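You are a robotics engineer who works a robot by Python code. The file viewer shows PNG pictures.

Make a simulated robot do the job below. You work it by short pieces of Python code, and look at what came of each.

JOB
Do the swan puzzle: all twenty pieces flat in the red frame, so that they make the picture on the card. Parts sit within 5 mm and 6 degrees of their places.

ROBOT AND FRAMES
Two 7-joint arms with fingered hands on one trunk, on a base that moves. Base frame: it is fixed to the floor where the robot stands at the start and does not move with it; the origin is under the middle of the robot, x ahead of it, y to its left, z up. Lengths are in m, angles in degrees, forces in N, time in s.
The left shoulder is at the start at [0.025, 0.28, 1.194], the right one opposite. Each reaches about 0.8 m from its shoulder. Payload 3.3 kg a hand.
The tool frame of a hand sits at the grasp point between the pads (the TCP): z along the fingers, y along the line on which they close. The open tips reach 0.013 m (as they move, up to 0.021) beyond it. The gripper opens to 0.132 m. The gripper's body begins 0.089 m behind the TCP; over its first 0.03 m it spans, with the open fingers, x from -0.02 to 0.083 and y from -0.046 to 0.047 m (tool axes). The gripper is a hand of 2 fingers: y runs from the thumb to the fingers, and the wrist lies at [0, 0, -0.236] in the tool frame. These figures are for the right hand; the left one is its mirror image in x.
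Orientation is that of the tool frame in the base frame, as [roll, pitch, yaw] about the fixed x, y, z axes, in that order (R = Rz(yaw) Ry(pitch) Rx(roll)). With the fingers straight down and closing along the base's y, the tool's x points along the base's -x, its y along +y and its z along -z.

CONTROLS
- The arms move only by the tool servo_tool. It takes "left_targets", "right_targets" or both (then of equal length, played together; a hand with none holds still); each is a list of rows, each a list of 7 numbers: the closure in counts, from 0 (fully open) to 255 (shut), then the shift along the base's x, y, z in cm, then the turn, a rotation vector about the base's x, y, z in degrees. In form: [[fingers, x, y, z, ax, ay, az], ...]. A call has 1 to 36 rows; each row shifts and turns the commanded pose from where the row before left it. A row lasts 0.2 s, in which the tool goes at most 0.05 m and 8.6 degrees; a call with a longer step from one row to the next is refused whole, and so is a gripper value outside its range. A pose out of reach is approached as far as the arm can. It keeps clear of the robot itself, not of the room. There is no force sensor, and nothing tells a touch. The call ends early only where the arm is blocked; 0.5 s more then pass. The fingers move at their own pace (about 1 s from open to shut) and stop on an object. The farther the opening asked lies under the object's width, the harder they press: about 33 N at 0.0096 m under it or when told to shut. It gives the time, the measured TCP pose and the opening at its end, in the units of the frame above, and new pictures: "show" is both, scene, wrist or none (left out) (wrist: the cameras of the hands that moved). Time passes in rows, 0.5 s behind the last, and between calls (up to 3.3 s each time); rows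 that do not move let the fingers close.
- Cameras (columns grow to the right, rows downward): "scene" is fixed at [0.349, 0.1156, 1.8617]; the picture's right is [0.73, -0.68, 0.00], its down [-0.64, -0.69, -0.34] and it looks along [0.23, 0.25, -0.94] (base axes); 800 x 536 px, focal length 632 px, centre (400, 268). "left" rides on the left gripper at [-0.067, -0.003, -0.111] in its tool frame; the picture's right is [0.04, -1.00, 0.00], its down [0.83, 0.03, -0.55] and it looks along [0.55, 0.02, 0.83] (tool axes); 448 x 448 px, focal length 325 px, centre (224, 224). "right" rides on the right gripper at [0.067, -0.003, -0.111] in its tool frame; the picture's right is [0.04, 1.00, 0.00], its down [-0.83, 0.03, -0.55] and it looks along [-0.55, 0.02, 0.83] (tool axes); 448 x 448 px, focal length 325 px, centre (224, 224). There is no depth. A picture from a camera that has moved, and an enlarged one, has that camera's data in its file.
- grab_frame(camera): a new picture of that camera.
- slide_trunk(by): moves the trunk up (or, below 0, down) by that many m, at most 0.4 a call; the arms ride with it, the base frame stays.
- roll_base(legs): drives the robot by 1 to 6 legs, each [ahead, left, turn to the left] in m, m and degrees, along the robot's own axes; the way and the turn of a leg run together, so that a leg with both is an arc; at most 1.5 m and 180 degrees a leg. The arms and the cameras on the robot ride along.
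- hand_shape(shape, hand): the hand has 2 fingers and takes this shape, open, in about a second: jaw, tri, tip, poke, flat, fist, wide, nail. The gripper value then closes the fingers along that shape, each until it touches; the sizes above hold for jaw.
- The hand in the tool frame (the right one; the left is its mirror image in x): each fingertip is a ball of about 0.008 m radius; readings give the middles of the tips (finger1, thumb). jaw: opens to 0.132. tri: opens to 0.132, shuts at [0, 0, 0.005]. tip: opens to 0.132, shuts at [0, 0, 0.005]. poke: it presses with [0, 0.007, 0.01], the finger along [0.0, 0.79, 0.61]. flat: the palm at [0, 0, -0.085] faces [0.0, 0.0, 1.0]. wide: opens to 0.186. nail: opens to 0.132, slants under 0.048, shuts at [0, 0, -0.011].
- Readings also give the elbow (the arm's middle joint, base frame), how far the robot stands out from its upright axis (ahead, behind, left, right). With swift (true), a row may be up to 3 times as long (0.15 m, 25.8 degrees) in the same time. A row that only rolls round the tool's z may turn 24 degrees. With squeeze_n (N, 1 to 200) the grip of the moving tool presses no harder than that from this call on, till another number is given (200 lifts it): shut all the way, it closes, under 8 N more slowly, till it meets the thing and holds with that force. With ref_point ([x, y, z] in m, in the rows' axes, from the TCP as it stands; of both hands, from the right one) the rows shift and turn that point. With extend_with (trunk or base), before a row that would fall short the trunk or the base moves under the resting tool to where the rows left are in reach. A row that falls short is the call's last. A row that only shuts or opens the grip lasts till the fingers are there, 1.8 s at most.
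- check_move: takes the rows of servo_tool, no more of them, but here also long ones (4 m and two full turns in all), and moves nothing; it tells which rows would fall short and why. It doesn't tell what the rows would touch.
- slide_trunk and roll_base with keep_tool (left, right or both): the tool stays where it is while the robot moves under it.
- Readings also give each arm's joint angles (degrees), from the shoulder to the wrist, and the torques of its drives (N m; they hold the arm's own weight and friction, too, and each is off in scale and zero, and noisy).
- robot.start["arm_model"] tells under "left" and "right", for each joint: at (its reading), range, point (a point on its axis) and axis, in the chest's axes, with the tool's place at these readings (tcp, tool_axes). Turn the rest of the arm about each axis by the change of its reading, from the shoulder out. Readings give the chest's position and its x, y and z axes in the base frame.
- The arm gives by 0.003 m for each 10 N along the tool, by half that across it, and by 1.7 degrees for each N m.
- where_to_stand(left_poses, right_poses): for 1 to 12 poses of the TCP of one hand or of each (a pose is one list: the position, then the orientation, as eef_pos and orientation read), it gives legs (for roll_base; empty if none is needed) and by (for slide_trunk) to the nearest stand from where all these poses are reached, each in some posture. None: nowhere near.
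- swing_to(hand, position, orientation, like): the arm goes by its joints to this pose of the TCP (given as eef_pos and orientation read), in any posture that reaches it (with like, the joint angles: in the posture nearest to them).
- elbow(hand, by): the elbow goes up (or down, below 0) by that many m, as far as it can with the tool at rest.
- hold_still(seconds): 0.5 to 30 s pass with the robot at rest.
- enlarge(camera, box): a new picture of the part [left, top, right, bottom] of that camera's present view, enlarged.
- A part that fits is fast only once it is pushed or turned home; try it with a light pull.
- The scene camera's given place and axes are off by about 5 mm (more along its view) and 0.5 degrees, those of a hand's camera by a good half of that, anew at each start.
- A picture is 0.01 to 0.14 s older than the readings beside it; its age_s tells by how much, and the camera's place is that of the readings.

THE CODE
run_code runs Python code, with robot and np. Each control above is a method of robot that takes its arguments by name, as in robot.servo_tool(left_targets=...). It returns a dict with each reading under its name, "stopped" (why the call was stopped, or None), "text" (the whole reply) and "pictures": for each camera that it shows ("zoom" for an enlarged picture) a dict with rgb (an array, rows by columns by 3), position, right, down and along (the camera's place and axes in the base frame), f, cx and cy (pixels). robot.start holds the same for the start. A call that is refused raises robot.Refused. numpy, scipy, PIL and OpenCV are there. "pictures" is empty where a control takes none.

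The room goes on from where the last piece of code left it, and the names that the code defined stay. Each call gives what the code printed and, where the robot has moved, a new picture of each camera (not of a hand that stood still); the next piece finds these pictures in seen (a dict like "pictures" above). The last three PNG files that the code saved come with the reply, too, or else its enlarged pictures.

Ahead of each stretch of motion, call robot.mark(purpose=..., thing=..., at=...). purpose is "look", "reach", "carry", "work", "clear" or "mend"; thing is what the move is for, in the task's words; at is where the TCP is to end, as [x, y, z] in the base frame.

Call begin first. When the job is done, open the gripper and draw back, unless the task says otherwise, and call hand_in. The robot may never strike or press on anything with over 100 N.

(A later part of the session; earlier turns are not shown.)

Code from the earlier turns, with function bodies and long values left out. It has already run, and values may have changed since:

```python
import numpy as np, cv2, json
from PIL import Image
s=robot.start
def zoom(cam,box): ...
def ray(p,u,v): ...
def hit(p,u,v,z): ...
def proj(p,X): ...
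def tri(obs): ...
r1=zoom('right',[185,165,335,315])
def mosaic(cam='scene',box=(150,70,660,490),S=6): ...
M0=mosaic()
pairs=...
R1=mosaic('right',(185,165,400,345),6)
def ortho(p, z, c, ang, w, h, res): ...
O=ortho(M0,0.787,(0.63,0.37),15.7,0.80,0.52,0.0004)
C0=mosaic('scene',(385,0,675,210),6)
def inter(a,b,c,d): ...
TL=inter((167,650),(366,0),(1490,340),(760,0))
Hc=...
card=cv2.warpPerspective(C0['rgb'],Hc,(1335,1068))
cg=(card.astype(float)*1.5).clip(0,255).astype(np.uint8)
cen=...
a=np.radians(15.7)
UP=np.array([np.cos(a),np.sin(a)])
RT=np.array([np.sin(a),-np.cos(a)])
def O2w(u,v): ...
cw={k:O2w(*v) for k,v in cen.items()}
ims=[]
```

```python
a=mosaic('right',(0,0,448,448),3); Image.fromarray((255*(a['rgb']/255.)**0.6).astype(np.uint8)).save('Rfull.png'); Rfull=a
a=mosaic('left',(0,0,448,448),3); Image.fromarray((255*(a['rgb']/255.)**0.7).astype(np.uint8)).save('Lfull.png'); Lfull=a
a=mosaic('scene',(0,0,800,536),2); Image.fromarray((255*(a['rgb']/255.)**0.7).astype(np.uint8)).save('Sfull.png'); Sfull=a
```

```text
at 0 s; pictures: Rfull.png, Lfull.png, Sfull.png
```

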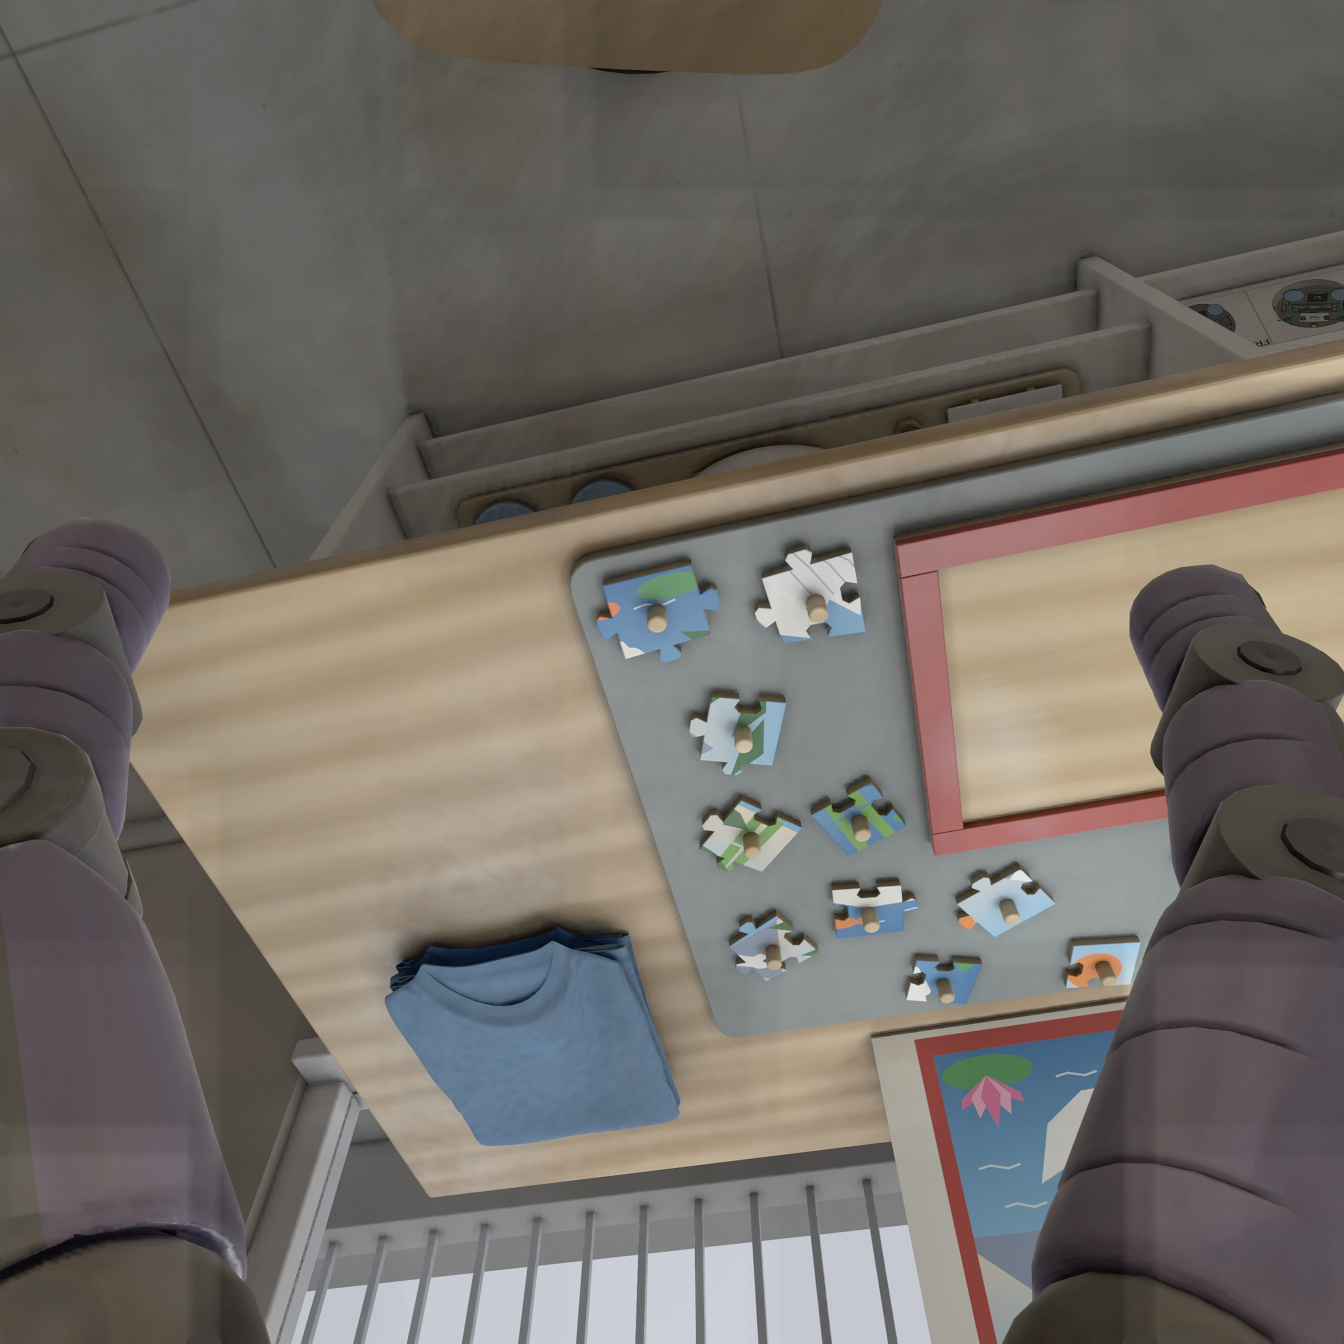

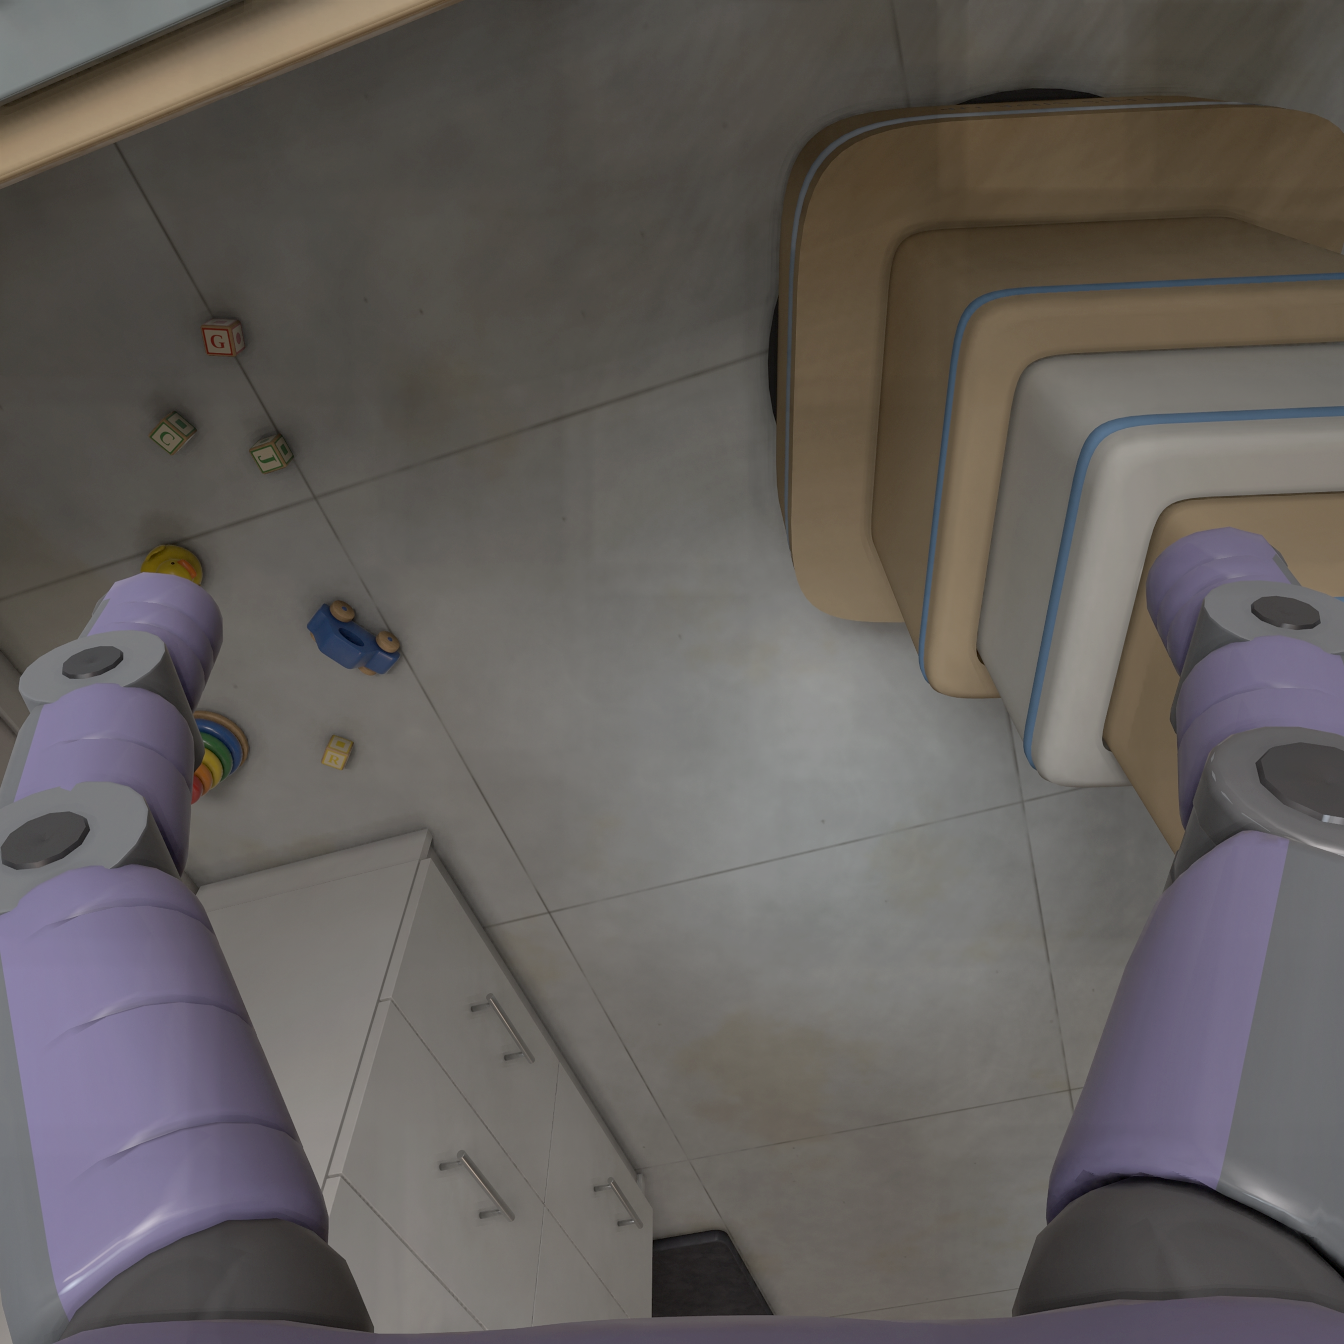

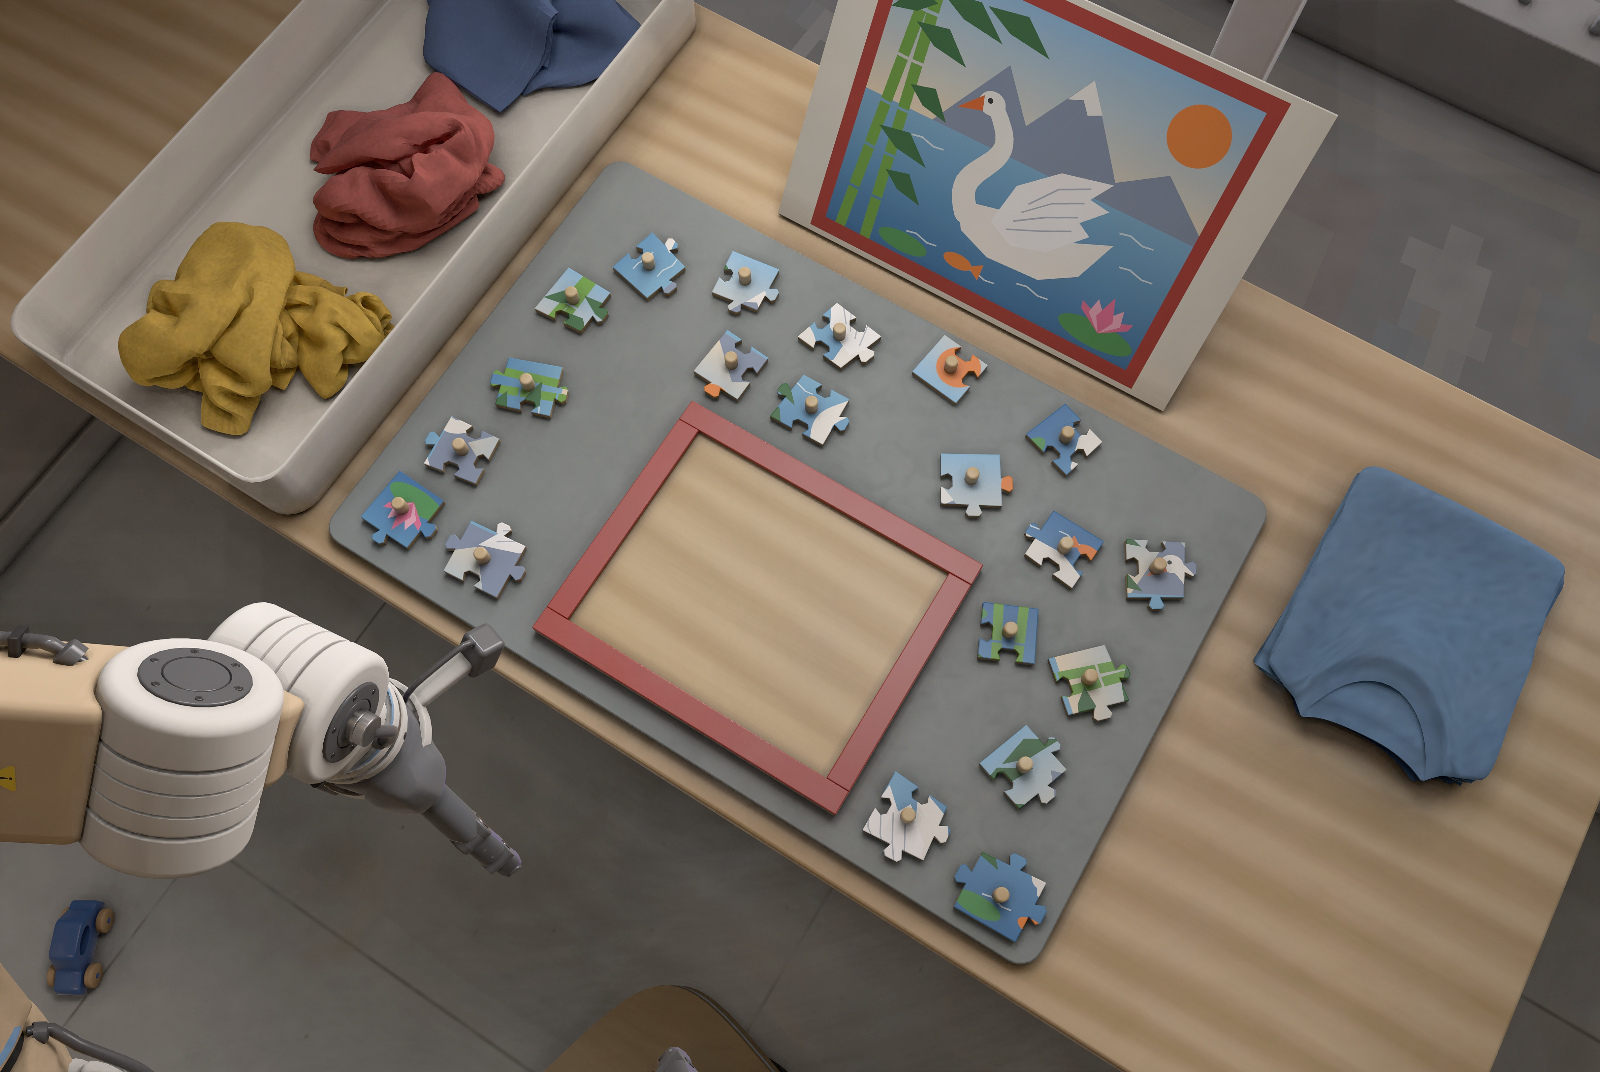

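```python
LF=-RT
def T(X): return np.array([X[:2]@UP,X[:2]@LF]).round(3)
for n,(u,v) in {'shelfR':(415,415),'shelfM':(1085,260),'shelf mid':(780,360)}.items(): print(n,T(hit(Rfull,u,v,0)))
for n,(u,v) in {'G':(222,340),'J':(270,452),'car':(385,650),'blk':(338,752),'cab':(430,830)}.items(): X=hit(Lfull,u,v,0.02);print(n,X.round(3),T(X))
for z in (0.0,0.1,0.2,0.3):
    print(z,'base front',hit(Rfull,640,72,z).round(3),hit(Lfull,1030,90,z).round(3),'side',hit(Lfull,770,360,z).round(3), 'corner',hit(Lfull,820,135,z).round(3))
print('table edge',T(hit(Rfull,700,477,0.775)),T(hit(Sfull,800,838,0.775)),T(hit(Lfull,200,105,0.775)))
print('card',T(hit(Sfull,780,215,0.778)),T(hit(Sfull,1165,410,0.778)))
for z in (0.95,1.0,1.05,1.1): print(z,T(hit(Sfull,1337,115,z)))
print('basket foot',T(hit(Sfull,330,490,0.775)))
for z in (0.85,0.88,0.9): print(z,T(hit(Sfull,300,447,z)),T(hit(Sfull,640,20,z)))
for k in cw: print(k,T(cw[k]))
print(T(O2w(916.5,843.5)))
def pose(xy,z,yaw): return [float(xy[0]),float(xy[1]),z,180,0,yaw]
r=robot.where_to_stand(left_poses=[pose(cw[k],0.80,180) for k in 'ABCDKN']+[pose(O2w(916,843),0.8,180)],right_poses=[pose(cw[k],0.80,180) for k in 'EHJQT']+[pose(O2w(916,843),0.8,180),pose(O2w(650,650),0.8,180)])
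print(r['text'])
```

```text
shelfR [ 0.572 -0.455]
shelfM [0.578 0.443]
shelf mid [0.613 0.047]
G [0.048 0.89  0.02 ] [0.287 0.844]
J [-0.087  0.872  0.02 ] [0.152 0.863]
car [-0.378  0.79   0.02 ] [-0.15   0.862]
blk [-0.553  0.896  0.02 ] [-0.29   1.012]
cab [-0.714  0.787  0.02 ] [-0.474  0.951]
0.0 base front [0.258 0.016 0.   ] [ 0.256 -0.001  0.   ] side [-0.007  0.261  0.   ] corner [0.225 0.212 0.   ]
0.1 base front [0.255 0.019 0.1  ] [0.262 0.03  0.1  ] side [0.022 0.269 0.1  ] corner [0.233 0.225 0.1  ]
0.2 base front [0.251 0.022 0.2  ] [0.269 0.061 0.2  ] side [0.051 0.278 0.2  ] corner [0.242 0.238 0.2  ]
0.3 base front [0.248 0.024 0.3  ] [0.275 0.092 0.3  ] side [0.08  0.287 0.3  ] corner [0.251 0.25  0.3  ]
table edge [ 0.438 -0.043] [0.469 0.079] [0.442 0.421]
card [0.979 0.415] [ 0.986 -0.009]
0.95 [ 1.222 -0.008]
1.0 [ 1.175 -0.007]
1.05 [ 1.128 -0.005]
1.1 [ 1.081 -0.004]
basket foot [0.511 0.615]
0.85 [0.519 0.621] [1.059 0.627]
0.88 [0.514 0.603] [1.038 0.609]
0.9 [0.511 0.591] [1.025 0.597]
A [0.859 0.49 ]
B [0.892 0.402]
C [0.889 0.292]
D [0.914 0.185]
E [0.907 0.058]
F [0.81  0.363]
G [0.81  0.275]
H [0.825 0.113]
I [0.81  0.009]
J [ 0.835 -0.07 ]
K [0.788 0.531]
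L [0.69  0.514]
M [0.603 0.528]
N [0.529 0.539]
O [0.529 0.449]
P [0.715 0.014]
Q [ 0.714 -0.065]
R [ 0.618 -0.052]
S [0.53  0.011]
T [ 0.514 -0.085]
[0.629 0.219]
legs: None
by: None
at 0 s; pictures: scene
```

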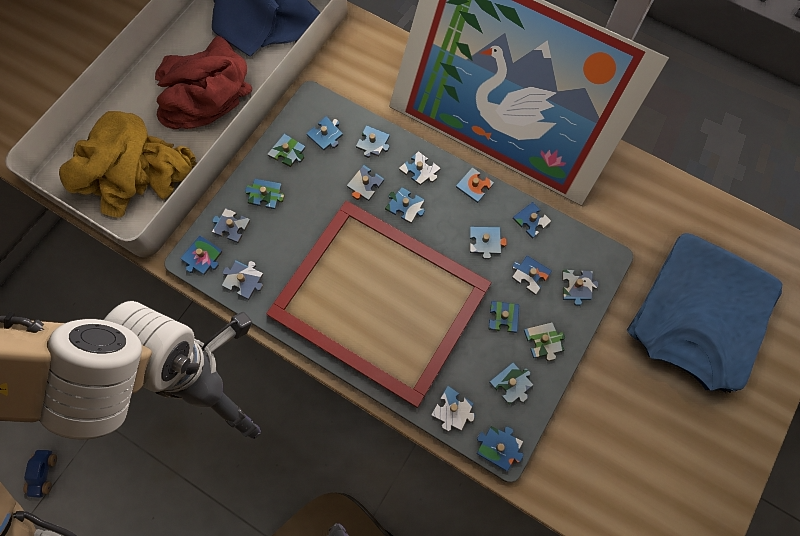

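```python
for n,(f,l,b) in {'base':((1050,107),(793,380),(860,622)),'seg1':((1150,283),(940,500),(960,697)),'seg2':((1250,412),(1060,560),(1080,785))}.items():
    for z in np.arange(0.1,0.95,0.1):
        print(n,round(z,2),hit(Lfull,*f,z)[0].round(3),hit(Lfull,*l,z)[1].round(3),hit(Lfull,*b,z)[0].round(3))
from scipy.spatial.transform import Rotation as Ro
AM=robot.start['arm_model']
def rotm(a,t):
    K=np.array([[0,-a[2],a[1]],[a[2],0,-a[0]],[-a[1],a[0],0]]);return np.eye(3)+np.sin(t)*K+(1-np.cos(t))*K@K
def fk(h,q,full=False):
    m=AM[h];R=np.eye(3);t=np.zeros(3);P=[];A=[]
    for i in range(7):
        a=np.array(m['axis'][i]);a=a/np.linalg.norm(a);p=np.array(m['point'][i])
        P.append(R@p+t);A.append(R@a)
        Ri=rotm(a,np.radians(q[i]-m['at'][i]))
        t=R@(p-Ri@p)+t;R=R@Ri
    X=R@np.array(m['tcp'])+t;Rt=R@np.array(m['tool_axes']).T
    return (X,Rt,np.array(P),np.array(A)) if full else (X,Rt)
for h in ('left','right'):
    X,Rt,P,A=fk(h,[0,0,0,0,0,0,0],True);print(h,X.round(3),'\n',Rt.round(2),'\n',P.round(3),'\n',A.round(2))
    X,Rt=fk(h,AM[h]['at']);Rc=np.array(s['chest axes']).T;print(Rc@X+s['chest position'],s[h+'_eef_pos'])
```

```text
base 0.1 0.248 0.244 -0.311
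base 0.2 0.255 0.255 -0.251
base 0.3 0.263 0.266 -0.191
base 0.4 0.271 0.277 -0.131
base 0.5 0.278 0.288 -0.07
base 0.6 0.286 0.3 -0.01
base 0.7 0.293 0.311 0.05
base 0.8 0.301 0.322 0.111
base 0.9 0.309 0.333 0.171
seg1 0.1 0.085 0.068 -0.433
seg1 0.2 0.108 0.096 -0.361
seg1 0.3 0.131 0.124 -0.29
seg1 0.4 0.154 0.151 -0.218
seg1 0.5 0.177 0.179 -0.146
seg1 0.6 0.199 0.207 -0.074
seg1 0.7 0.222 0.234 -0.003
seg1 0.8 0.245 0.262 0.069
seg1 0.9 0.268 0.29 0.141
seg2 0.1 -0.057 -0.086 -0.593
seg2 0.2 -0.021 -0.044 -0.506
seg2 0.3 0.015 -0.002 -0.42
seg2 0.4 0.052 0.041 -0.333
seg2 0.5 0.088 0.083 -0.246
seg2 0.6 0.124 0.125 -0.159
seg2 0.7 0.161 0.167 -0.072
seg2 0.8 0.197 0.209 0.014
seg2 0.9 0.233 0.252 0.101
left [ 0.019  0.279 -0.795] 
 [[-0.  1.  0.]
 [ 1.  0.  0.]
 [ 0.  0. -1.]] 
 [[ 0.017  0.212  0.001]
 [ 0.017  0.278  0.002]
 [ 0.017  0.278 -0.086]
 [ 0.046  0.278 -0.29 ]
 [ 0.019  0.279 -0.488]
 [ 0.019  0.279 -0.559]
 [ 0.019  0.279 -0.614]] 
 [[ 0. -1. -0.]
 [ 1.  0.  0.]
 [-0. -0.  1.]
 [-0. -1. -0.]
 [ 1.  0.  0.]
 [-0. -1. -0.]
 [-0. -0.  1.]]
[0.25952746 0.36439368 1.05248776] [0.2617, 0.3674, 1.0493]
right [ 0.019 -0.281 -0.796] 
 [[-0.  1.  0.]
 [ 1.  0.  0.]
 [ 0.  0. -1.]] 
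 [[ 0.017 -0.217  0.   ]
 [ 0.017 -0.283  0.   ]
 [ 0.018 -0.282 -0.087]
 [ 0.046 -0.282 -0.291]
 [ 0.018 -0.282 -0.489]
 [ 0.019 -0.281 -0.56 ]
 [ 0.019 -0.281 -0.615]] 
 [[ 0. -1. -0.]
 [-1. -0. -0.]
 [ 0.  0. -1.]
 [ 0. -1. -0.]
 [-1. -0. -0.]
 [ 0. -1. -0.]
 [ 0.  0. -1.]]
[0.27596824 0.05111608 1.20684346] [0.2794, 0.0531, 1.2048]
at 0 s; pictures: none, as the robot has not moved
```

```python
from scipy import ndimage as ndi
from scipy.optimize import least_squares, minimize
ann={'A':((2,4),[(325,130),(274,331),(75,285),(120,65)],'tfst'),
'B':((0,2),[(485,105),(692,81),(714,286),(516,311)],'ftts'),
'C':((2,2),[(860,287),(914,75),(1143,114),(1076,317)],'ssts'),
'D':((0,4),[(1494,319),(1281,289),(1309,80),(1521,110)],'ffss'),
'E':((3,3),[(1930,139),(1876,334),(1665,265),(1733,69)],'ssfs'),
'F':((1,4),[(300,719),(87,704),(102,481),(307,502)],'tfss'),
'G':((2,1),[(497,492),(706,490),(717,710),(480,712)],'stst'),
'H':((0,3),[(851,568),(1046,452),(1154,635),(953,744)],'ftts'),
'I':((3,2),[(1500,724),(1288,696),(1299,487),(1517,498)],'stfs'),
'J':((1,1),[(1653,553),(1848,450),(1935,645),(1759,755)],'stts'),
'K':((0,0),[(95,887),(306,896),(304,1103),(87,1114)],'ftsf'),
'L':((2,0),[(661,862),(742,1063),(532,1130),(457,938)],'tstf'),
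'M':((1,2),[(1089,884),(1122,1082),(904,1118),(874,903)],'ssts'),
'N':((3,4),[(1505,1116),(1281,1108),(1291,882),(1510,892)],'tfft'),
'O':((1,3),[(1930,1098),(1700,1116),(1669,903),(1903,879)],'sttt'),
'P':((3,0),[(333,1455),(149,1542),(64,1348),(249,1264)],'ssff'),
'Q':((1,0),[(593,1256),(759,1393),(599,1554),(443,1408)],'ttsf'),
'R':((0,1),[(865,1474),(941,1266),(1136,1332),(1059,1538)],'ftts'),
'S':((2,3),[(1291,1522),(1287,1286),(1501,1300),(1520,1500)],'sstt'),
'T':((3,1),[(1682,1305),(1917,1282),(1917,1506),(1686,1514)],'ttft')}
names=list(cen)
RES=0.12 # mm/px
tile={k:ortho(M0,0.787,cw[k],15.7,0.096,0.096,RES/1000) for k in names}
corn={}
for i,k in enumerate(names):
    c=np.array(ann[k][1],float)-[400*(i%5),400*(i//5)]+0.5
    corn[k]=(c-200)*0.24   # mm, x right, y down
def samp(img,P,res=RES):
    n=img.shape[0]
    uv=(P/res+n/2-0.5).astype(np.float32)
    sh=uv.shape[:-1];uv=uv.reshape(-1,1,2)
    o=np.concatenate([cv2.remap(img,uv[i:i+30000,:,0],uv[i:i+30000,:,1],cv2.INTER_LINEAR) for i in range(0,len(uv),30000)])
    return o.reshape(*sh,-1)
rows=[]
for k in 'TGSN':
    r=[]
    for e in range(4):
        a,b=corn[k][e],corn[k][(e+1)%4];t=(b-a)/np.linalg.norm(b-a);n=np.array([t[1],-t[0]])
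        U,V=np.meshgrid(np.arange(-15,15,0.06),np.arange(15,-15,-0.06))
        im=samp(tile[k],(a+b)/2+U[...,None]*t+V[...,None]*n).copy()
        r.append(im)
    rows.append(np.hstack(r))
Image.fromarray(np.vstack(rows)).save('edges.png')
```

```text
at 0 s; pictures: edges.png
```

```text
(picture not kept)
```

```python
def R2(t): return np.array([[np.cos(t),-np.sin(t)],[np.sin(t),np.cos(t)]])
def inset(P,d):
    # P clockwise in y-down coords ; move edges inward by d
    t=np.roll(P,-1,0)-P;t/=np.linalg.norm(t,axis=1)[:,None]
    n=np.stack([-t[:,1],t[:,0]],1);n0=np.roll(n,1,0)
    return P+d*(n+n0)/(1+(n*n0).sum(1))[:,None]
def outline(c,types,sw,g):
    # nominal cut line: g=(h1,h2,dw1,dw2)
    P=[]
    for e in range(4):
        a,b=c[e],c[(e+1)%4];L=np.linalg.norm(b-a);t=(b-a)/L;n=np.array([t[1],-t[0]])
        P.append(a)
        if types[e]!='f':
            s_,w=sw[e];sg=1 if types[e]=='t' else -1;m=(a+b)/2+s_*t
            for u,v in ((-w,0),(-w-g[2],g[0]),(-w-g[3],g[1]),(w+g[3],g[1]),(w+g[2],g[0]),(w,0)): P.append(m+u*t+sg*v*n)
    return np.array(P)
def edgepts(P,step=0.8,margin=0.7):
    idx=[];fr=[]
    for i in range(len(P)):
        L=np.linalg.norm(P[(i+1)%len(P)]-P[i]);n=max(2,int((L-2*margin)/step)+1)
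        idx+=[i]*n;fr+=list(np.linspace(margin/L,1-margin/L,n))
    return np.array(idx),np.array(fr)
def ptsat(P,idx,fr):
    a=P[idx];b=P[(idx+1)%len(P)];t=b-a;t=t/np.linalg.norm(t,axis=1)[:,None]
    return a+(b-a)*fr[:,None],np.stack([t[:,1],-t[:,0]],1)
tf={k:cv2.GaussianBlur(np.sqrt(tile[k].astype(np.float32)),(0,0),1.0) for k in names}
def gradn(img,p,n,offs):
    Q=p[:,None,:]+n[:,None,:]*offs[None,:,None]
    return np.linalg.norm(samp(img,Q+n[:,None,:]*0.15)-samp(img,Q-n[:,None,:]*0.15),axis=-1)
g0=(7.0,10.7,2.7,0.0)
SW={}
for k in names:
    ty=ann[k][2];sw=[(0,5)]*4;cn=inset(corn[k],-0.5)
    for e in range(4):
        if ty[e]=='f':continue
        best=(-1,)
        t2=''.join(ty[j] if j==e else 'f' for j in range(4))
        for s_ in np.arange(-5,5.01,0.3):
            for w in np.arange(4,6.6,0.3):
                P=inset(outline(cn,t2,[(s_,w)]*4,g0),0.5);idx,fr=edgepts(P)
                m=(idx>e)&(idx<e+6);p,n=ptsat(P,idx[m],fr[m])
                sc_=np.sqrt(gradn(tf[k],p,n,np.array([-.15,0,.15])).max(1)).mean()
                if sc_>best[0]:best=(sc_,s_,w)
        sw[e]=best[1:]
    SW[k]=sw;print(k,np.round(sw,1).tolist())
```

```text
A [[1.3, 5.5], [0.0, 5.0], [-0.2, 4.3], [-3.2, 4.9]]
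B [[0.0, 5.0], [2.8, 5.2], [-2.9, 4.6], [-2.3, 4.0]]
C [[1.3, 4.6], [2.8, 5.8], [-1.7, 6.1], [1.6, 4.9]]
D [[0.0, 5.0], [0.0, 5.0], [0.4, 5.8], [-3.5, 5.5]]
E [[2.5, 5.2], [-2.3, 4.6], [0.0, 5.0], [2.2, 5.2]]
F [[-0.5, 6.1], [0.0, 5.0], [-1.4, 5.2], [-1.1, 4.9]]
G [[0.1, 4.3], [-1.4, 5.5], [-0.5, 5.2], [3.1, 4.6]]
H [[0.0, 5.0], [3.1, 5.8], [-1.7, 5.5], [-2.6, 4.6]]
I [[1.9, 5.5], [-2.6, 5.2], [0.0, 5.0], [1.9, 6.1]]
J [[-0.2, 5.8], [-1.7, 4.9], [-0.2, 4.6], [1.6, 5.8]]
K [[0.0, 5.0], [-0.5, 6.1], [-1.4, 4.6], [0.0, 5.0]]
L [[1.6, 6.4], [-2.6, 4.6], [1.6, 6.1], [0.0, 5.0]]
M [[2.8, 4.3], [1.9, 4.6], [-1.1, 4.9], [1.9, 4.6]]
N [[0.7, 4.3], [0.0, 5.0], [0.0, 5.0], [2.8, 5.2]]
O [[2.5, 4.9], [1.3, 4.9], [1.6, 4.6], [-1.7, 5.2]]
P [[-1.4, 6.1], [-0.8, 5.8], [0.0, 5.0], [0.0, 5.0]]
Q [[1.0, 4.3], [-1.4, 6.1], [-2.0, 5.8], [0.0, 5.0]]
R [[0.0, 5.0], [2.2, 4.3], [0.4, 5.8], [0.7, 6.1]]
S [[-1.7, 4.3], [2.8, 4.6], [-2.6, 5.2], [-2.9, 6.1]]
T [[0.7, 5.2], [-1.7, 6.1], [0.0, 5.0], [1.3, 5.8]]
at 0 s; pictures: none, as the robot has not moved
```

```python
slot={k:ann[k][0] for k in names}; at={v:k for k,v in slot.items()}
def ekey(r,c,e): return [('h',r,c),('v',r,c+1),('h',r+1,c),('v',r,c)][e],(1 if e<2 else -1)
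EK={}
for k in names:
    for e in range(4):
        if ann[k][2][e]!='f':
            key,sg=ekey(*slot[k],e);EK.setdefault(key,[]).append((SW[k][e][0]*sg,SW[k][e][1]))
ek=list(EK);print(len(ek))
def unpack(x):
    px,py=x[0],x[1];g=x[2:6];d=x[6];tl=x[7:9];i=9
    J=x[i:i+60].reshape(5,6,2).copy();i+=60
    J[0,:,1]=0;J[4,:,1]=0;J[:,0,0]=0;J[:,5,0]=0
    N=J+np.stack(np.meshgrid((np.arange(6)-2.5)*px,(np.arange(5)-2)*py),-1)
    E=x[i:i+62].reshape(31,2);i+=62
    return N,E,g,d,tl,x[i:].reshape(20,3)
def polys(x):
    N,E,g,d,tl,PO=unpack(x);out={}
    for k in names:
        r,c=slot[k];cn=np.array([N[r,c],N[r,c+1],N[r+1,c+1],N[r+1,c]]);sw=[]
        for e in range(4):
            key,sg=ekey(r,c,e)
            sw.append((E[ek.index(key),0]*sg,E[ek.index(key),1]) if key in ek else (0,0))
        out[k]=inset(outline(cn,ann[k][2],sw,g),d)
    return out
cc={k:np.array([(slot[k][1]-2)*53.4,(slot[k][0]-1.5)*53.4]) for k in names}
def intile(x,PL):
    N,E,g,d,tl,PO=unpack(x);o={}
    for i,k in enumerate(names):
        sc_=1+tl@(cw[k]-[0.55,0.38])
        o[k]=((PL[k]-cc[k])@R2(PO[i,2]).T)*sc_+PO[i,:2]
    return o
x=np.concatenate([[53.4,53.4,*g0,0.5,0,0],np.zeros(60),np.array([np.mean(EK[e],0) for e in ek]).ravel(),
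   np.array([[*corn[k].mean(0),np.arctan2(*(corn[k][1]-corn[k][0]+corn[k][2]-corn[k][3])[::-1])] for k in names]).ravel()])
def cidx(k):
    o=[];i=0
    for t in ann[k][2]: o.append(i);i+=1 if t=='f' else 7
    return o
xi=x.copy()
def res0(x):
    o=intile(x,polys(x));return np.concatenate([(o[k][cidx(k)]-corn[k]).ravel() for k in names]+[(x-xi)[2:9]*100,(x-xi)[9:69]*1e-3,(x-xi)[69:131]])
r=least_squares(res0,x);x=r.x;print(x[:9],np.abs(r.fun[:160]).max(),r.fun[:160].std())
for it,rg in enumerate((0.7,0.45,0.35)):
    o=intile(x,polys(x));obs={}
    offs=np.arange(-rg,rg+.01,0.04)
    for k in names:
        idx,fr=edgepts(o[k],1.0,0.9);p,n=ptsat(o[k],idx,fr);G=gradn(tf[k],p,n,offs);j=G.argmax(1)
        ok=(j>0)&(j<len(offs)-1)&(G.max(1)>0.25)
        obs[k]=(idx[ok],fr[ok],(p+n*offs[j][:,None])[ok])
    def res(x):
        o=intile(x,polys(x));R=[]
        for k in names:
            idx,fr,q=obs[k];p,n=ptsat(o[k],idx,fr);R.append(((p-q)*n).sum(1))
        return np.concatenate(R+[x[9:69]*1e-3])
    r=least_squares(res,x,loss='soft_l1',f_scale=0.1,max_nfev=8);x=r.x;print(x[:9].round(4),len(r.fun),r.fun.std())
XM=x.copy();PL=polys(x)
N,E,g,d,tl,PO=unpack(x);print(N.round(1).reshape(5,12))
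# assembled picture
res_=0.16;Hh,Ww=1400,1740
U,V=np.meshgrid((np.arange(Ww)+.5-Ww/2)*res_,(np.arange(Hh)+.5-Hh/2)*res_);asm=np.zeros((Hh,Ww,3),np.uint8)
for i,k in enumerate(names):
    m=np.zeros((Hh,Ww),np.uint8);cv2.fillPoly(m,[((PL[k]/res_+[Ww/2-.5,Hh/2-.5])*16).round().astype(np.int32)],1,shift=4)
    P=np.stack([U[m>0],V[m>0]],1);sc_=1+tl@(cw[k]-[0.55,0.38])
    asm[m>0]=samp(tile[k],((P-cc[k])@R2(PO[i,2]).T)*sc_+PO[i,:2])
Image.fromarray(asm).save('asm.png')
```

```text
31
[5.28661235e+01 5.28819158e+01 7.00000000e+00 1.07000000e+01
 2.70000000e+00 7.85319717e-19 4.99995920e-01 6.57641195e-04
 3.51522023e-03] 0.29262390113034087 0.11532577758827794
[ 5.29037e+01  5.29447e+01  7.11070e+00  1.06574e+01  2.83580e+00
 -9.06000e-02  3.52400e-01  5.00000e-03  6.30000e-03] 5120 0.15219697188569448
[ 5.29182e+01  5.29320e+01  7.09270e+00  1.06630e+01  2.99920e+00
 -3.63000e-02  3.40300e-01  6.10000e-03  5.10000e-03] 4999 0.08359558851336833
[ 5.29190e+01  5.29341e+01  7.10610e+00  1.06696e+01  3.01250e+00
 -3.45000e-02  3.37300e-01  5.60000e-03  5.50000e-03] 5017 0.06563527885303508
[[-132.3 -105.9  -80.8 -105.9  -26.9 -105.9   24.3 -105.9   79.6 -105.9
   132.3 -105.9]
 [-132.3  -50.6  -79.4  -55.5  -25.4  -55.2   23.6  -55.6   80.   -54.1
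   132.3  -54.3]
 [-132.3    1.7  -79.8    0.3  -29.2   -2.6   24.3   -1.6   82.    -1.3
   132.3    0.2]
 [-132.3   54.9  -81.8   54.5  -24.    50.6   28.    54.8   77.3   51.3
   132.3   50.3]
 [-132.3  105.9  -82.6  105.9  -25.6  105.9   28.   105.9   78.8  105.9
   132.3  105.9]]
at 0 s; pictures: asm.png
```

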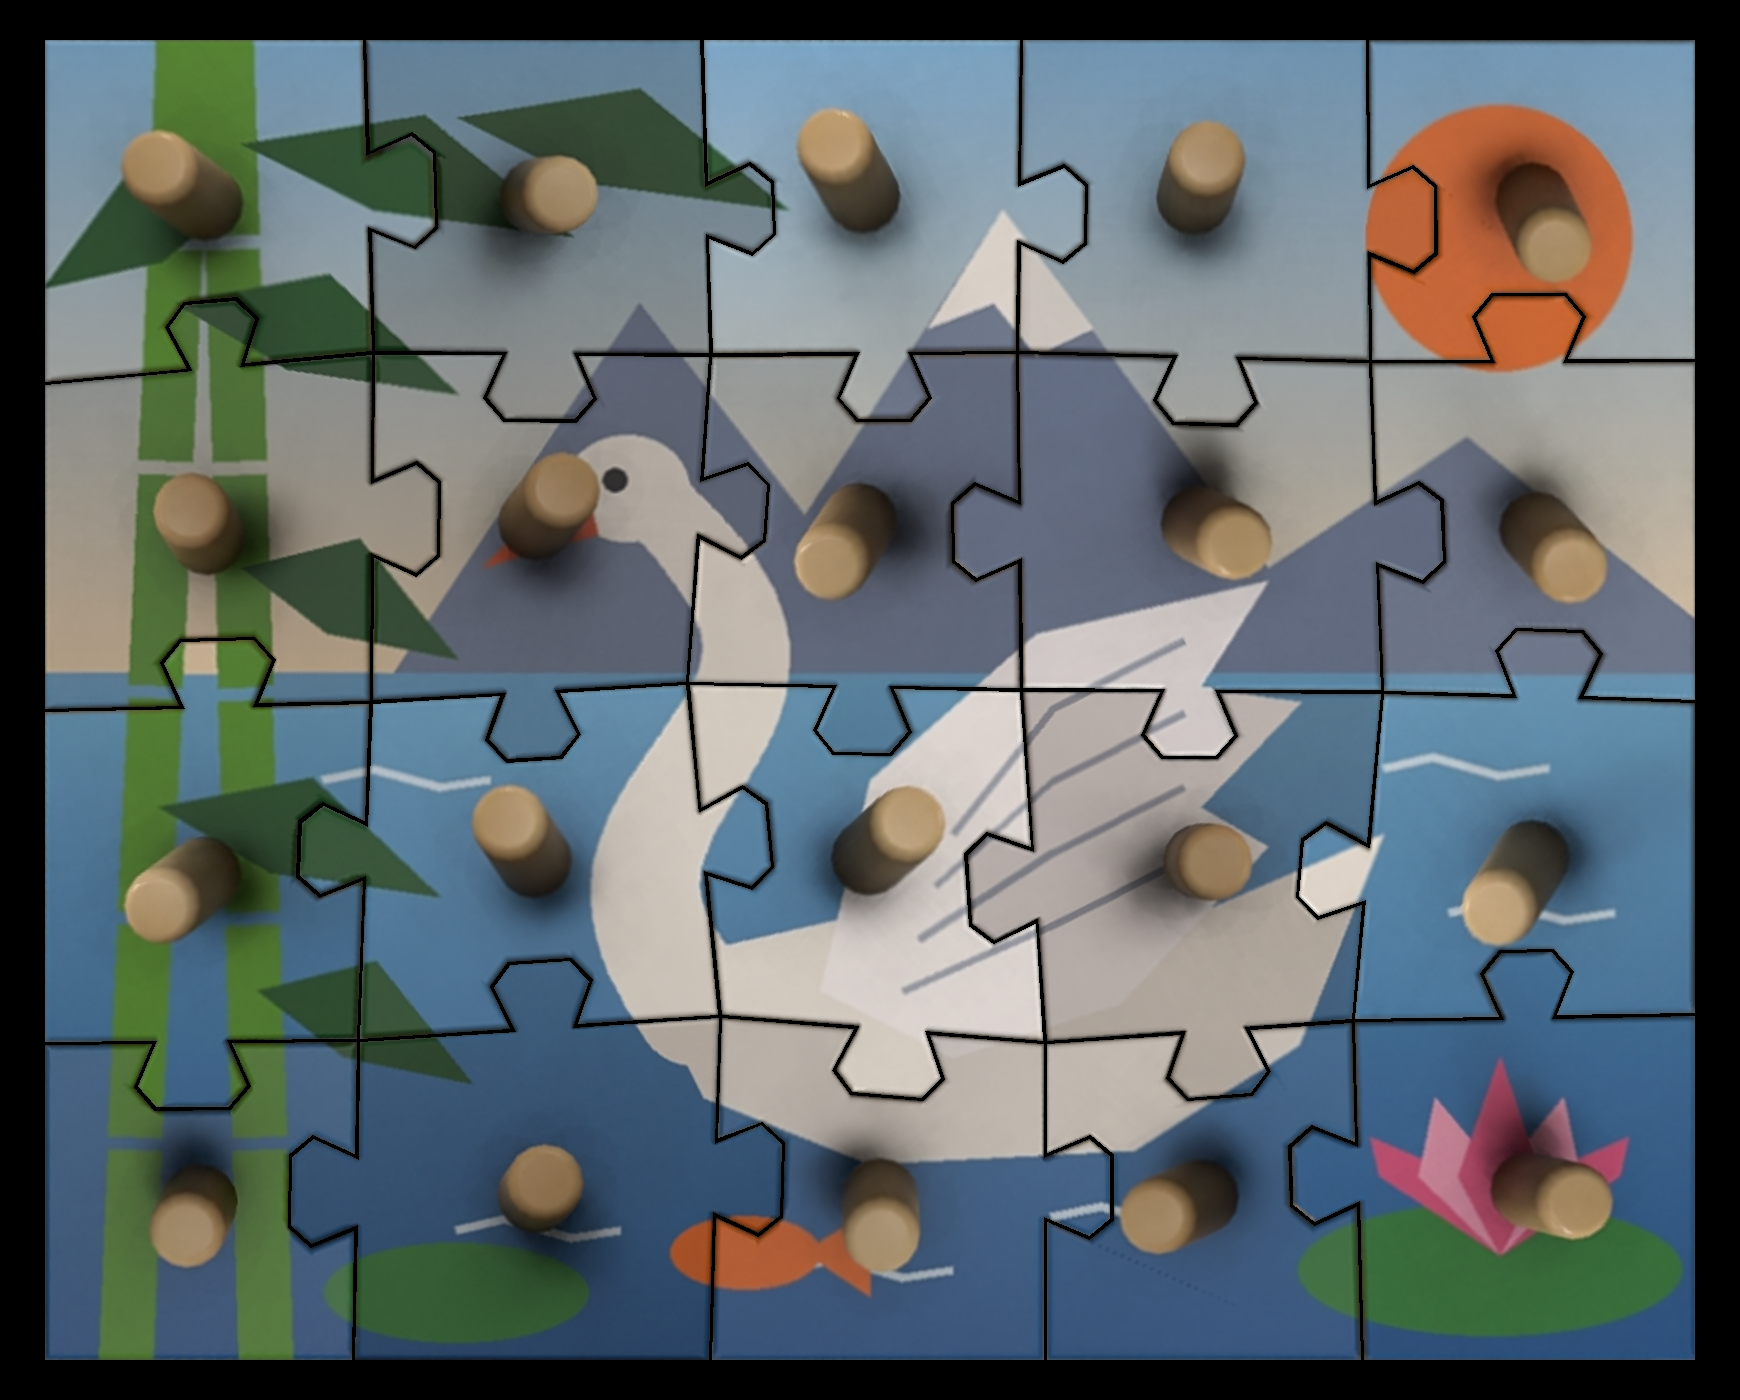

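```python
N_,E_,g_,d_,tl_,PO_=unpack(XM)
KN={k:np.mean([N_[slot[k][0]+a,slot[k][1]+b] for a in (0,1) for b in (0,1)],0) for k in names}
# piece-local outlines in m, x right, y up, origin knob
PP={k:(PL[k]-KN[k])*[1,-1]/1000 for k in names}
SL={k:KN[k]*[1,-1]/1000 for k in names}
A0=np.radians(15.7-90)  # heading of picture's right
W0={}
for i,k in enumerate(names):
    t=(R2(PO_[i,2])@(KN[k]-cc[k])+PO_[i,:2])/1000
    W0[k]=np.array([*(cw[k]+t[0]*RT-t[1]*UP),A0-PO_[i,2]])
FC=O2w(916.5,843.5)
SW0={k:FC+R2(A0)@SL[k] for k in names}
wrap=lambda a:(a+180)%360-180
print({k:round(wrap(np.degrees(A0-W0[k][2]))) for k in names})
for h in ('left','right'):
    r=robot.where_to_stand(**{h+'_poses':[pose(cw[k],0.80,180) for k in 'ADEJTNK']+[pose(SW0[k],0.8,180) for k in 'KDPN']});print(h,r['text'])
    r=robot.where_to_stand(**{h+'_poses':[pose(cw[k],0.80,180) for k in 'D']});print(h,r['text'])
r=robot.check_move(left_targets=[[0,30,0,-24,0,0,0]]);print(r['text'])
r=robot.check_move(left_targets=[[0,40,0,-24,0,0,0]]);print(r['text'])
```

```text
{'A': 103, 'B': -7, 'C': -77, 'D': -172, 'E': 110, 'F': -176, 'G': 3, 'H': -30, 'I': -177, 'J': -28, 'K': 2, 'L': 70, 'M': 81, 'N': -177, 'O': 174, 'P': 156, 'Q': 45, 'R': -70, 'S': -91, 'T': -2}
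left legs: [[0.225, 0.225, 0.0], [0.0, 0.0, -60.0]]
by: 0.1
left legs: [[0.3, 0.0, 0.0], [0.0, 0.0, -30.0]]
by: 0.0
right legs: [[0.15, 0.375, 0.0], [0.0, 0.0, 90.0]]
by: 0.1
right legs: [[0.225, 0.15, 0.0], [0.0, 0.0, 90.0]]
by: 0.0
left hand would fall short: row 1 (row 1: joint 1, 2 at its end (1 is at the shoulder); short by 0.133 m and 0.0 degrees; another posture of the arm reaches the last pose; with extend_with the robot looks for a place from which the rows are in reach)
left fingertips at the last pose, as now bent (base frame): [[0.561, 0.44, 0.806], [0.561, 0.291, 0.806]]
left hand would fall short: row 1 (row 1: joint 1, 2 at its end (1 is at the shoulder); short by 0.227 m and 0.0 degrees; no clear posture reaches the last pose from here; it does with the base 0.2 m ahead and 0.0 to the left; with extend_with the robot looks for a place from which the rows are in reach)
left fingertips at the last pose, as now bent (base frame): [[0.661, 0.44, 0.806], [0.661, 0.291, 0.806]]
at 0 s; pictures: scene
```

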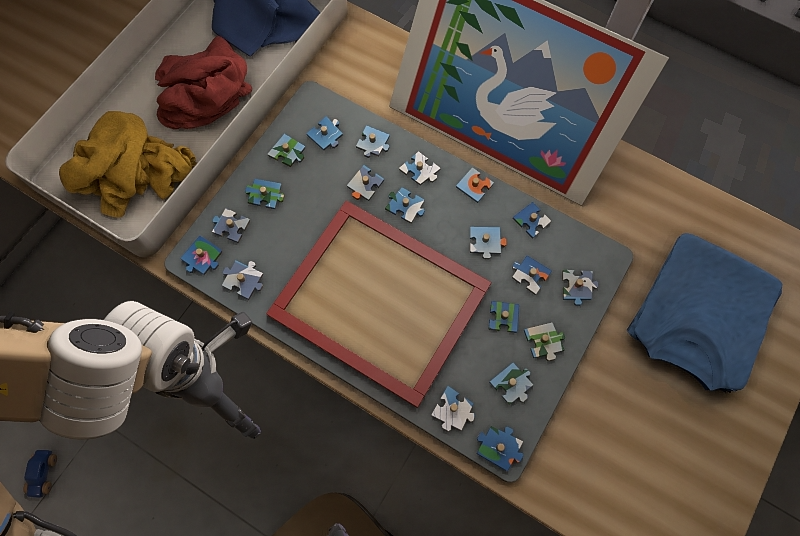

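```python
import time
LIM={h:np.array(AM[h]['range'],float) for h in AM}
def Rz(a): return rotm(np.array([0,0,1.]),np.radians(a))
def Rdown(yaw): return Rz(yaw)@np.diag([1.,-1,-1])
def ik(h,X,Rt,q0,free_yaw=False,iters=60,ns=0.5,pw=4):
    q=np.array(q0,float);lo,hi=LIM[h].T;mid=(lo+hi)/2;hr=(hi-lo)/2
    for it in range(iters):
        x_,R_,P,A=fk(h,q,True)
        J=np.vstack([np.cross(A,x_-P).T,A.T*0.3])
        if free_yaw: er=np.cross(R_[:,2],Rt[:,2])
        else: er=Ro.from_matrix(Rt@R_.T).as_rotvec()
        e=np.concatenate([X-x_,er*0.3])
        if free_yaw: J=J[:5].copy();J[:,6]=0;e=e[:5]
        n_=np.linalg.norm(e)
        if n_>0.08:e=e*0.08/n_
        Ji=J.T@np.linalg.inv(J@J.T+1e-4*np.eye(len(e)))
        u=(q-mid)/hr;gr=-np.sign(u)*np.abs(u)**pw*ns*0.2
        if free_yaw: gr[6]=0
        dq=Ji@e
        if it<iters-6:
            Jp=np.linalg.pinv(J);dq=dq+gr-Jp@(J@gr)
        q=np.clip(q+np.degrees(dq),lo,hi)
    return q,n_
def chest(u,l,hd,dz):
    c=u*UP+l*LF;R=Rz(hd+15.7);return np.array([*c,1.194+dz])+R@[0.008,0,0],R
def tochest(ch,X,Rt): return ch[1].T@(np.array(X)-ch[0]),ch[1].T@Rt
tg={k:W0[k][:2] for k in 'ADEJTNKS'};tg.update({'s'+k:SW0[k] for k in 'KDPNI'})
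t0=time.time()
for hd,u,l in ((-45,0.22,0.05),(-60,0.23,0.12),(-75,0.25,0.18),(-90,0.26,0.22),(-60,0.23,0.22),(-75,0.25,0.28)):
  for dz in (0,0.1):
    ch=chest(u,l,hd,dz);out=[]
    for k,p in tg.items():
        X,Rt=tochest(ch,[*p,0.80],Rdown(0))
        q,e=ik('left',X,Rt,[20,70,0,90,0,0,0],True,40)
        m=np.minimum(q-LIM['left'][:,0],LIM['left'][:,1]-q)[:6]
        out.append(f"{k}:{m.min():.0f}j{m.argmin()+1}" if e<1e-3 else f"{k}:X{e*1000:.0f}")
    print(hd,u,l,dz,' '.join(out))
print(time.time()-t0)
```

```text
-45 0.22 0.05 0 A:13j1 D:X84 E:13j4 J:14j4 T:X180 N:X107 K:1j5 S:X124 sK:X1 sD:3j1 sP:X70 sN:X79 sI:X84
-45 0.22 0.05 0.1 A:14j4 D:18j4 E:X2 J:10j4 T:X951 N:X599 K:31j4 S:X231 sK:X15 sD:X624 sP:17j4 sN:X665 sI:X235
-60 0.23 0.12 0 A:X7 D:8j1 E:X51 J:0j5 T:X158 N:X108 K:X39 S:X115 sK:X62 sD:8j1 sP:X89 sN:X129 sI:X202
-60 0.23 0.12 0.1 A:26j1 D:X181 E:14j4 J:18j4 T:X264 N:X596 K:X96 S:X229 sK:23j1 sD:X674 sP:12j4 sN:X232 sI:X515
-75 0.25 0.18 0 A:X56 D:1j5 E:10j1 J:X29 T:X126 N:X107 K:X80 S:X100 sK:X125 sD:10j4 sP:X82 sN:X180 sI:X257
-75 0.25 0.18 0.1 A:X274 D:X83 E:X165 J:8j5 T:X239 N:X21 K:X293 S:X220 sK:25j4 sD:X774 sP:12j4 sN:X257 sI:8j4
-90 0.26 0.22 0 A:X67 D:X25 E:1j5 J:11j1 T:X70 N:X284 K:X78 S:X71 sK:X136 sD:0j5 sP:X94 sN:X241 sI:X289
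-90 0.26 0.22 0.1 A:X252 D:X289 E:X79 J:X151 T:X185 N:X221 K:X276 S:X199 sK:27j4 sD:X88 sP:15j5 sN:X337 sI:0j1
-60 0.23 0.22 0 A:X3 D:X38 E:15j4 J:17j4 T:9j5 N:X133 K:X48 S:10j5 sK:0j5 sD:X6 sP:X119 sN:X96 sI:X135
-60 0.23 0.22 0.1 A:24j1 D:X225 E:X7 J:X85 T:8j5 N:26j4 K:26j3 S:X258 sK:X514 sD:X164 sP:X268 sN:X206 sI:X844
-75 0.25 0.28 0 A:X65 D:15j1 E:X56 J:14j4 T:9j5 N:X146 K:X100 S:X117 sK:X42 sD:5j1 sP:X270 sN:X80 sI:X189
-75 0.25 0.28 0.1 A:X324 D:X155 E:23j4 J:X4 T:8j5 N:16j1 K:X611 S:X232 sK:16j1 sD:X640 sP:7j4 sN:X195 sI:X612
5.660799026489258
at 0 s; pictures: none, as the robot has not moved
```

```python
def Rv(a,t):
    a=np.array(a,float);K=np.array([[0,-a[2],a[1]],[a[2],0,-a[0]],[-a[1],a[0],0]]);t=np.asarray(t)[...,None,None]
    return np.eye(3)+np.sin(t)*K+(1-np.cos(t))*(K@K)
Q5=np.radians(np.arange(-82,82.1,2.0));Q4=np.radians(np.arange(2,144.1,0.5))
def wristvec(q4,q5):
    f=np.array([-0.028,0,-0.198])+Rv([1,0,0],q5)@np.array([0,0,-0.071])
    return np.array([0.028,0,-0.292])+np.einsum('...ij,...j->...i',Rv([0,-1,0],q4),f)
DD=np.linalg.norm(wristvec(*np.meshgrid(Q4,Q5)),axis=-1)
def family(Xc,zc=np.array([0,0,-1.])):
    # left arm; Xc TCP in chest frame; returns rows q1..q6, elbow xyz, and x-axis of tool at q7=0
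    w=Xc-0.236*zc-np.array([0.017,0.278,0.001]);D=np.linalg.norm(w)
    i0=30
    q4=np.array([np.interp(-D,-d[i0:],Q4[i0:],left=np.nan,right=np.nan) for d in DD]);ok=~np.isnan(q4)
    if not ok.any():return np.zeros((0,12))
    q4=q4[ok];q5=Q5[ok];v=wristvec(q4,q5)/D;R5=Rv([0,-1,0],q4)@Rv([1,0,0],q5)
    vl=np.einsum('nji,nj->ni',R5,v);c=w@zc/D
    # hand dir local = (sin q6,0,-cos q6)
    am=np.hypot(vl[:,0],vl[:,2]);ph=np.arctan2(vl[:,0],-vl[:,2]);out=[]
    for sg in (1,-1):
        with np.errstate(invalid='ignore'): q6=ph+sg*np.arccos(c/am)
        R6=R5@Rv([0,-1,0],q6);hd=-R6[:,:,2]
        def fr(a,b):
            n=np.cross(a,b);n/=np.linalg.norm(n,axis=-1,keepdims=True);return np.stack([a,n,np.cross(a,n)],-1)
        R3=fr(w/D,zc)@fr(v,hd).transpose(0,2,1)
        ua=-R3[:,:,2]
        for br in (0,1):
            q2=np.arcsin(ua[:,1].clip(-1,1));q1=np.arctan2(ua[:,0],-ua[:,2])
            if br:q2=np.pi-q2;q1=q1+np.pi
            Rr=(Rv([0,-1,0],q1)@Rv([1,0,0],q2)).transpose(0,2,1)@R3;q3=np.arctan2(Rr[:,1,0],Rr[:,0,0])
            q=np.degrees(np.stack([q1,q2,q3,q4,q5,q6],1));q[:,0]=(q[:,0]+120)%360-120;q[:,1]=(q[:,1]+110)%360-110
            el=R3@np.array([0.028,0,-0.292])+[0.017,0.278,0]
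            out.append(np.hstack([q,el,(R3@R6)[:,:,1]]))
    o=np.vstack(out);return o[~np.isnan(o).any(1)]
def marg(o,h='left'): return np.minimum(o[:,:6]-LIM[h][:6,0],LIM[h][:6,1]-o[:,:6])
o=family(np.array([0.2555,0.3622,-0.1337]),np.array([0.0303,0.0047,-0.9995]));print(o[np.abs(o[:,:6]-AM['left']['at'][:6]).sum(1).argmin()].round(2))
def evalstand(u,l,hd,dz,tg,z=0.80,verbose=False):
    ch=chest(u,l,hd,dz);out={}
    for k,p in tg.items():
        X,_=tochest(ch,[*p,z],np.eye(3));o=family(X)
        if len(o)==0: out[k]=(-99,None);continue
        m=marg(o).min(1);out[k]=(m.max(),o[m.argmax()])
    return out
resu=[]
for hd in (0,-15,-30,-45,-60,-75,-90):
    ext=0.10+0.17*(abs(np.cos(np.radians(hd)))+abs(np.sin(np.radians(hd))))
    for du in (0,0.05):
      u=0.545-ext-du
      for l in np.arange(-0.15,0.4,0.05):
        for dz in (-0.1,0,0.05,0.1,0.15,0.2):
            e=evalstand(u,l,hd,dz,tg);resu.append((min(v[0] for v in e.values()),hd,round(u,3),round(l,2),dz))
resu.sort(reverse=True)
for r in resu[:15]:print(np.round(r,3))
```

```text
[-7.4700e+00  1.3344e+02  2.6760e+01  1.3493e+02 -6.4000e+01  3.7310e+01
  7.0000e-02  4.8000e-01  2.0000e-01  3.7000e-01 -9.3000e-01  1.0000e-02]
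[ 24.    -90.      0.275   0.25    0.2  ]
[ 20.981 -75.      0.237   0.2     0.15 ]
[ 19.699 -75.      0.237   0.15    0.15 ]
[ 18.    -90.      0.225   0.25    0.15 ]
[ 17.904 -90.      0.275   0.3     0.15 ]
[ 16.    -90.      0.275   0.25    0.15 ]
[ 14.589 -90.      0.275   0.2     0.15 ]
[ 11.796 -75.      0.187   0.2     0.1  ]
[ 10.958 -60.      0.213   0.1     0.1  ]
[ 10.687 -75.      0.187   0.15    0.1  ]
[  9.65  -90.      0.225   0.3     0.1  ]
[  8.73  -75.      0.237   0.1     0.1  ]
[  8.72  -90.      0.275   0.3     0.1  ]
[  8.697 -90.      0.225   0.2     0.1  ]
[  8.571 -75.      0.237   0.2     0.1  ]
at 0 s; pictures: none, as the robot has not moved
```

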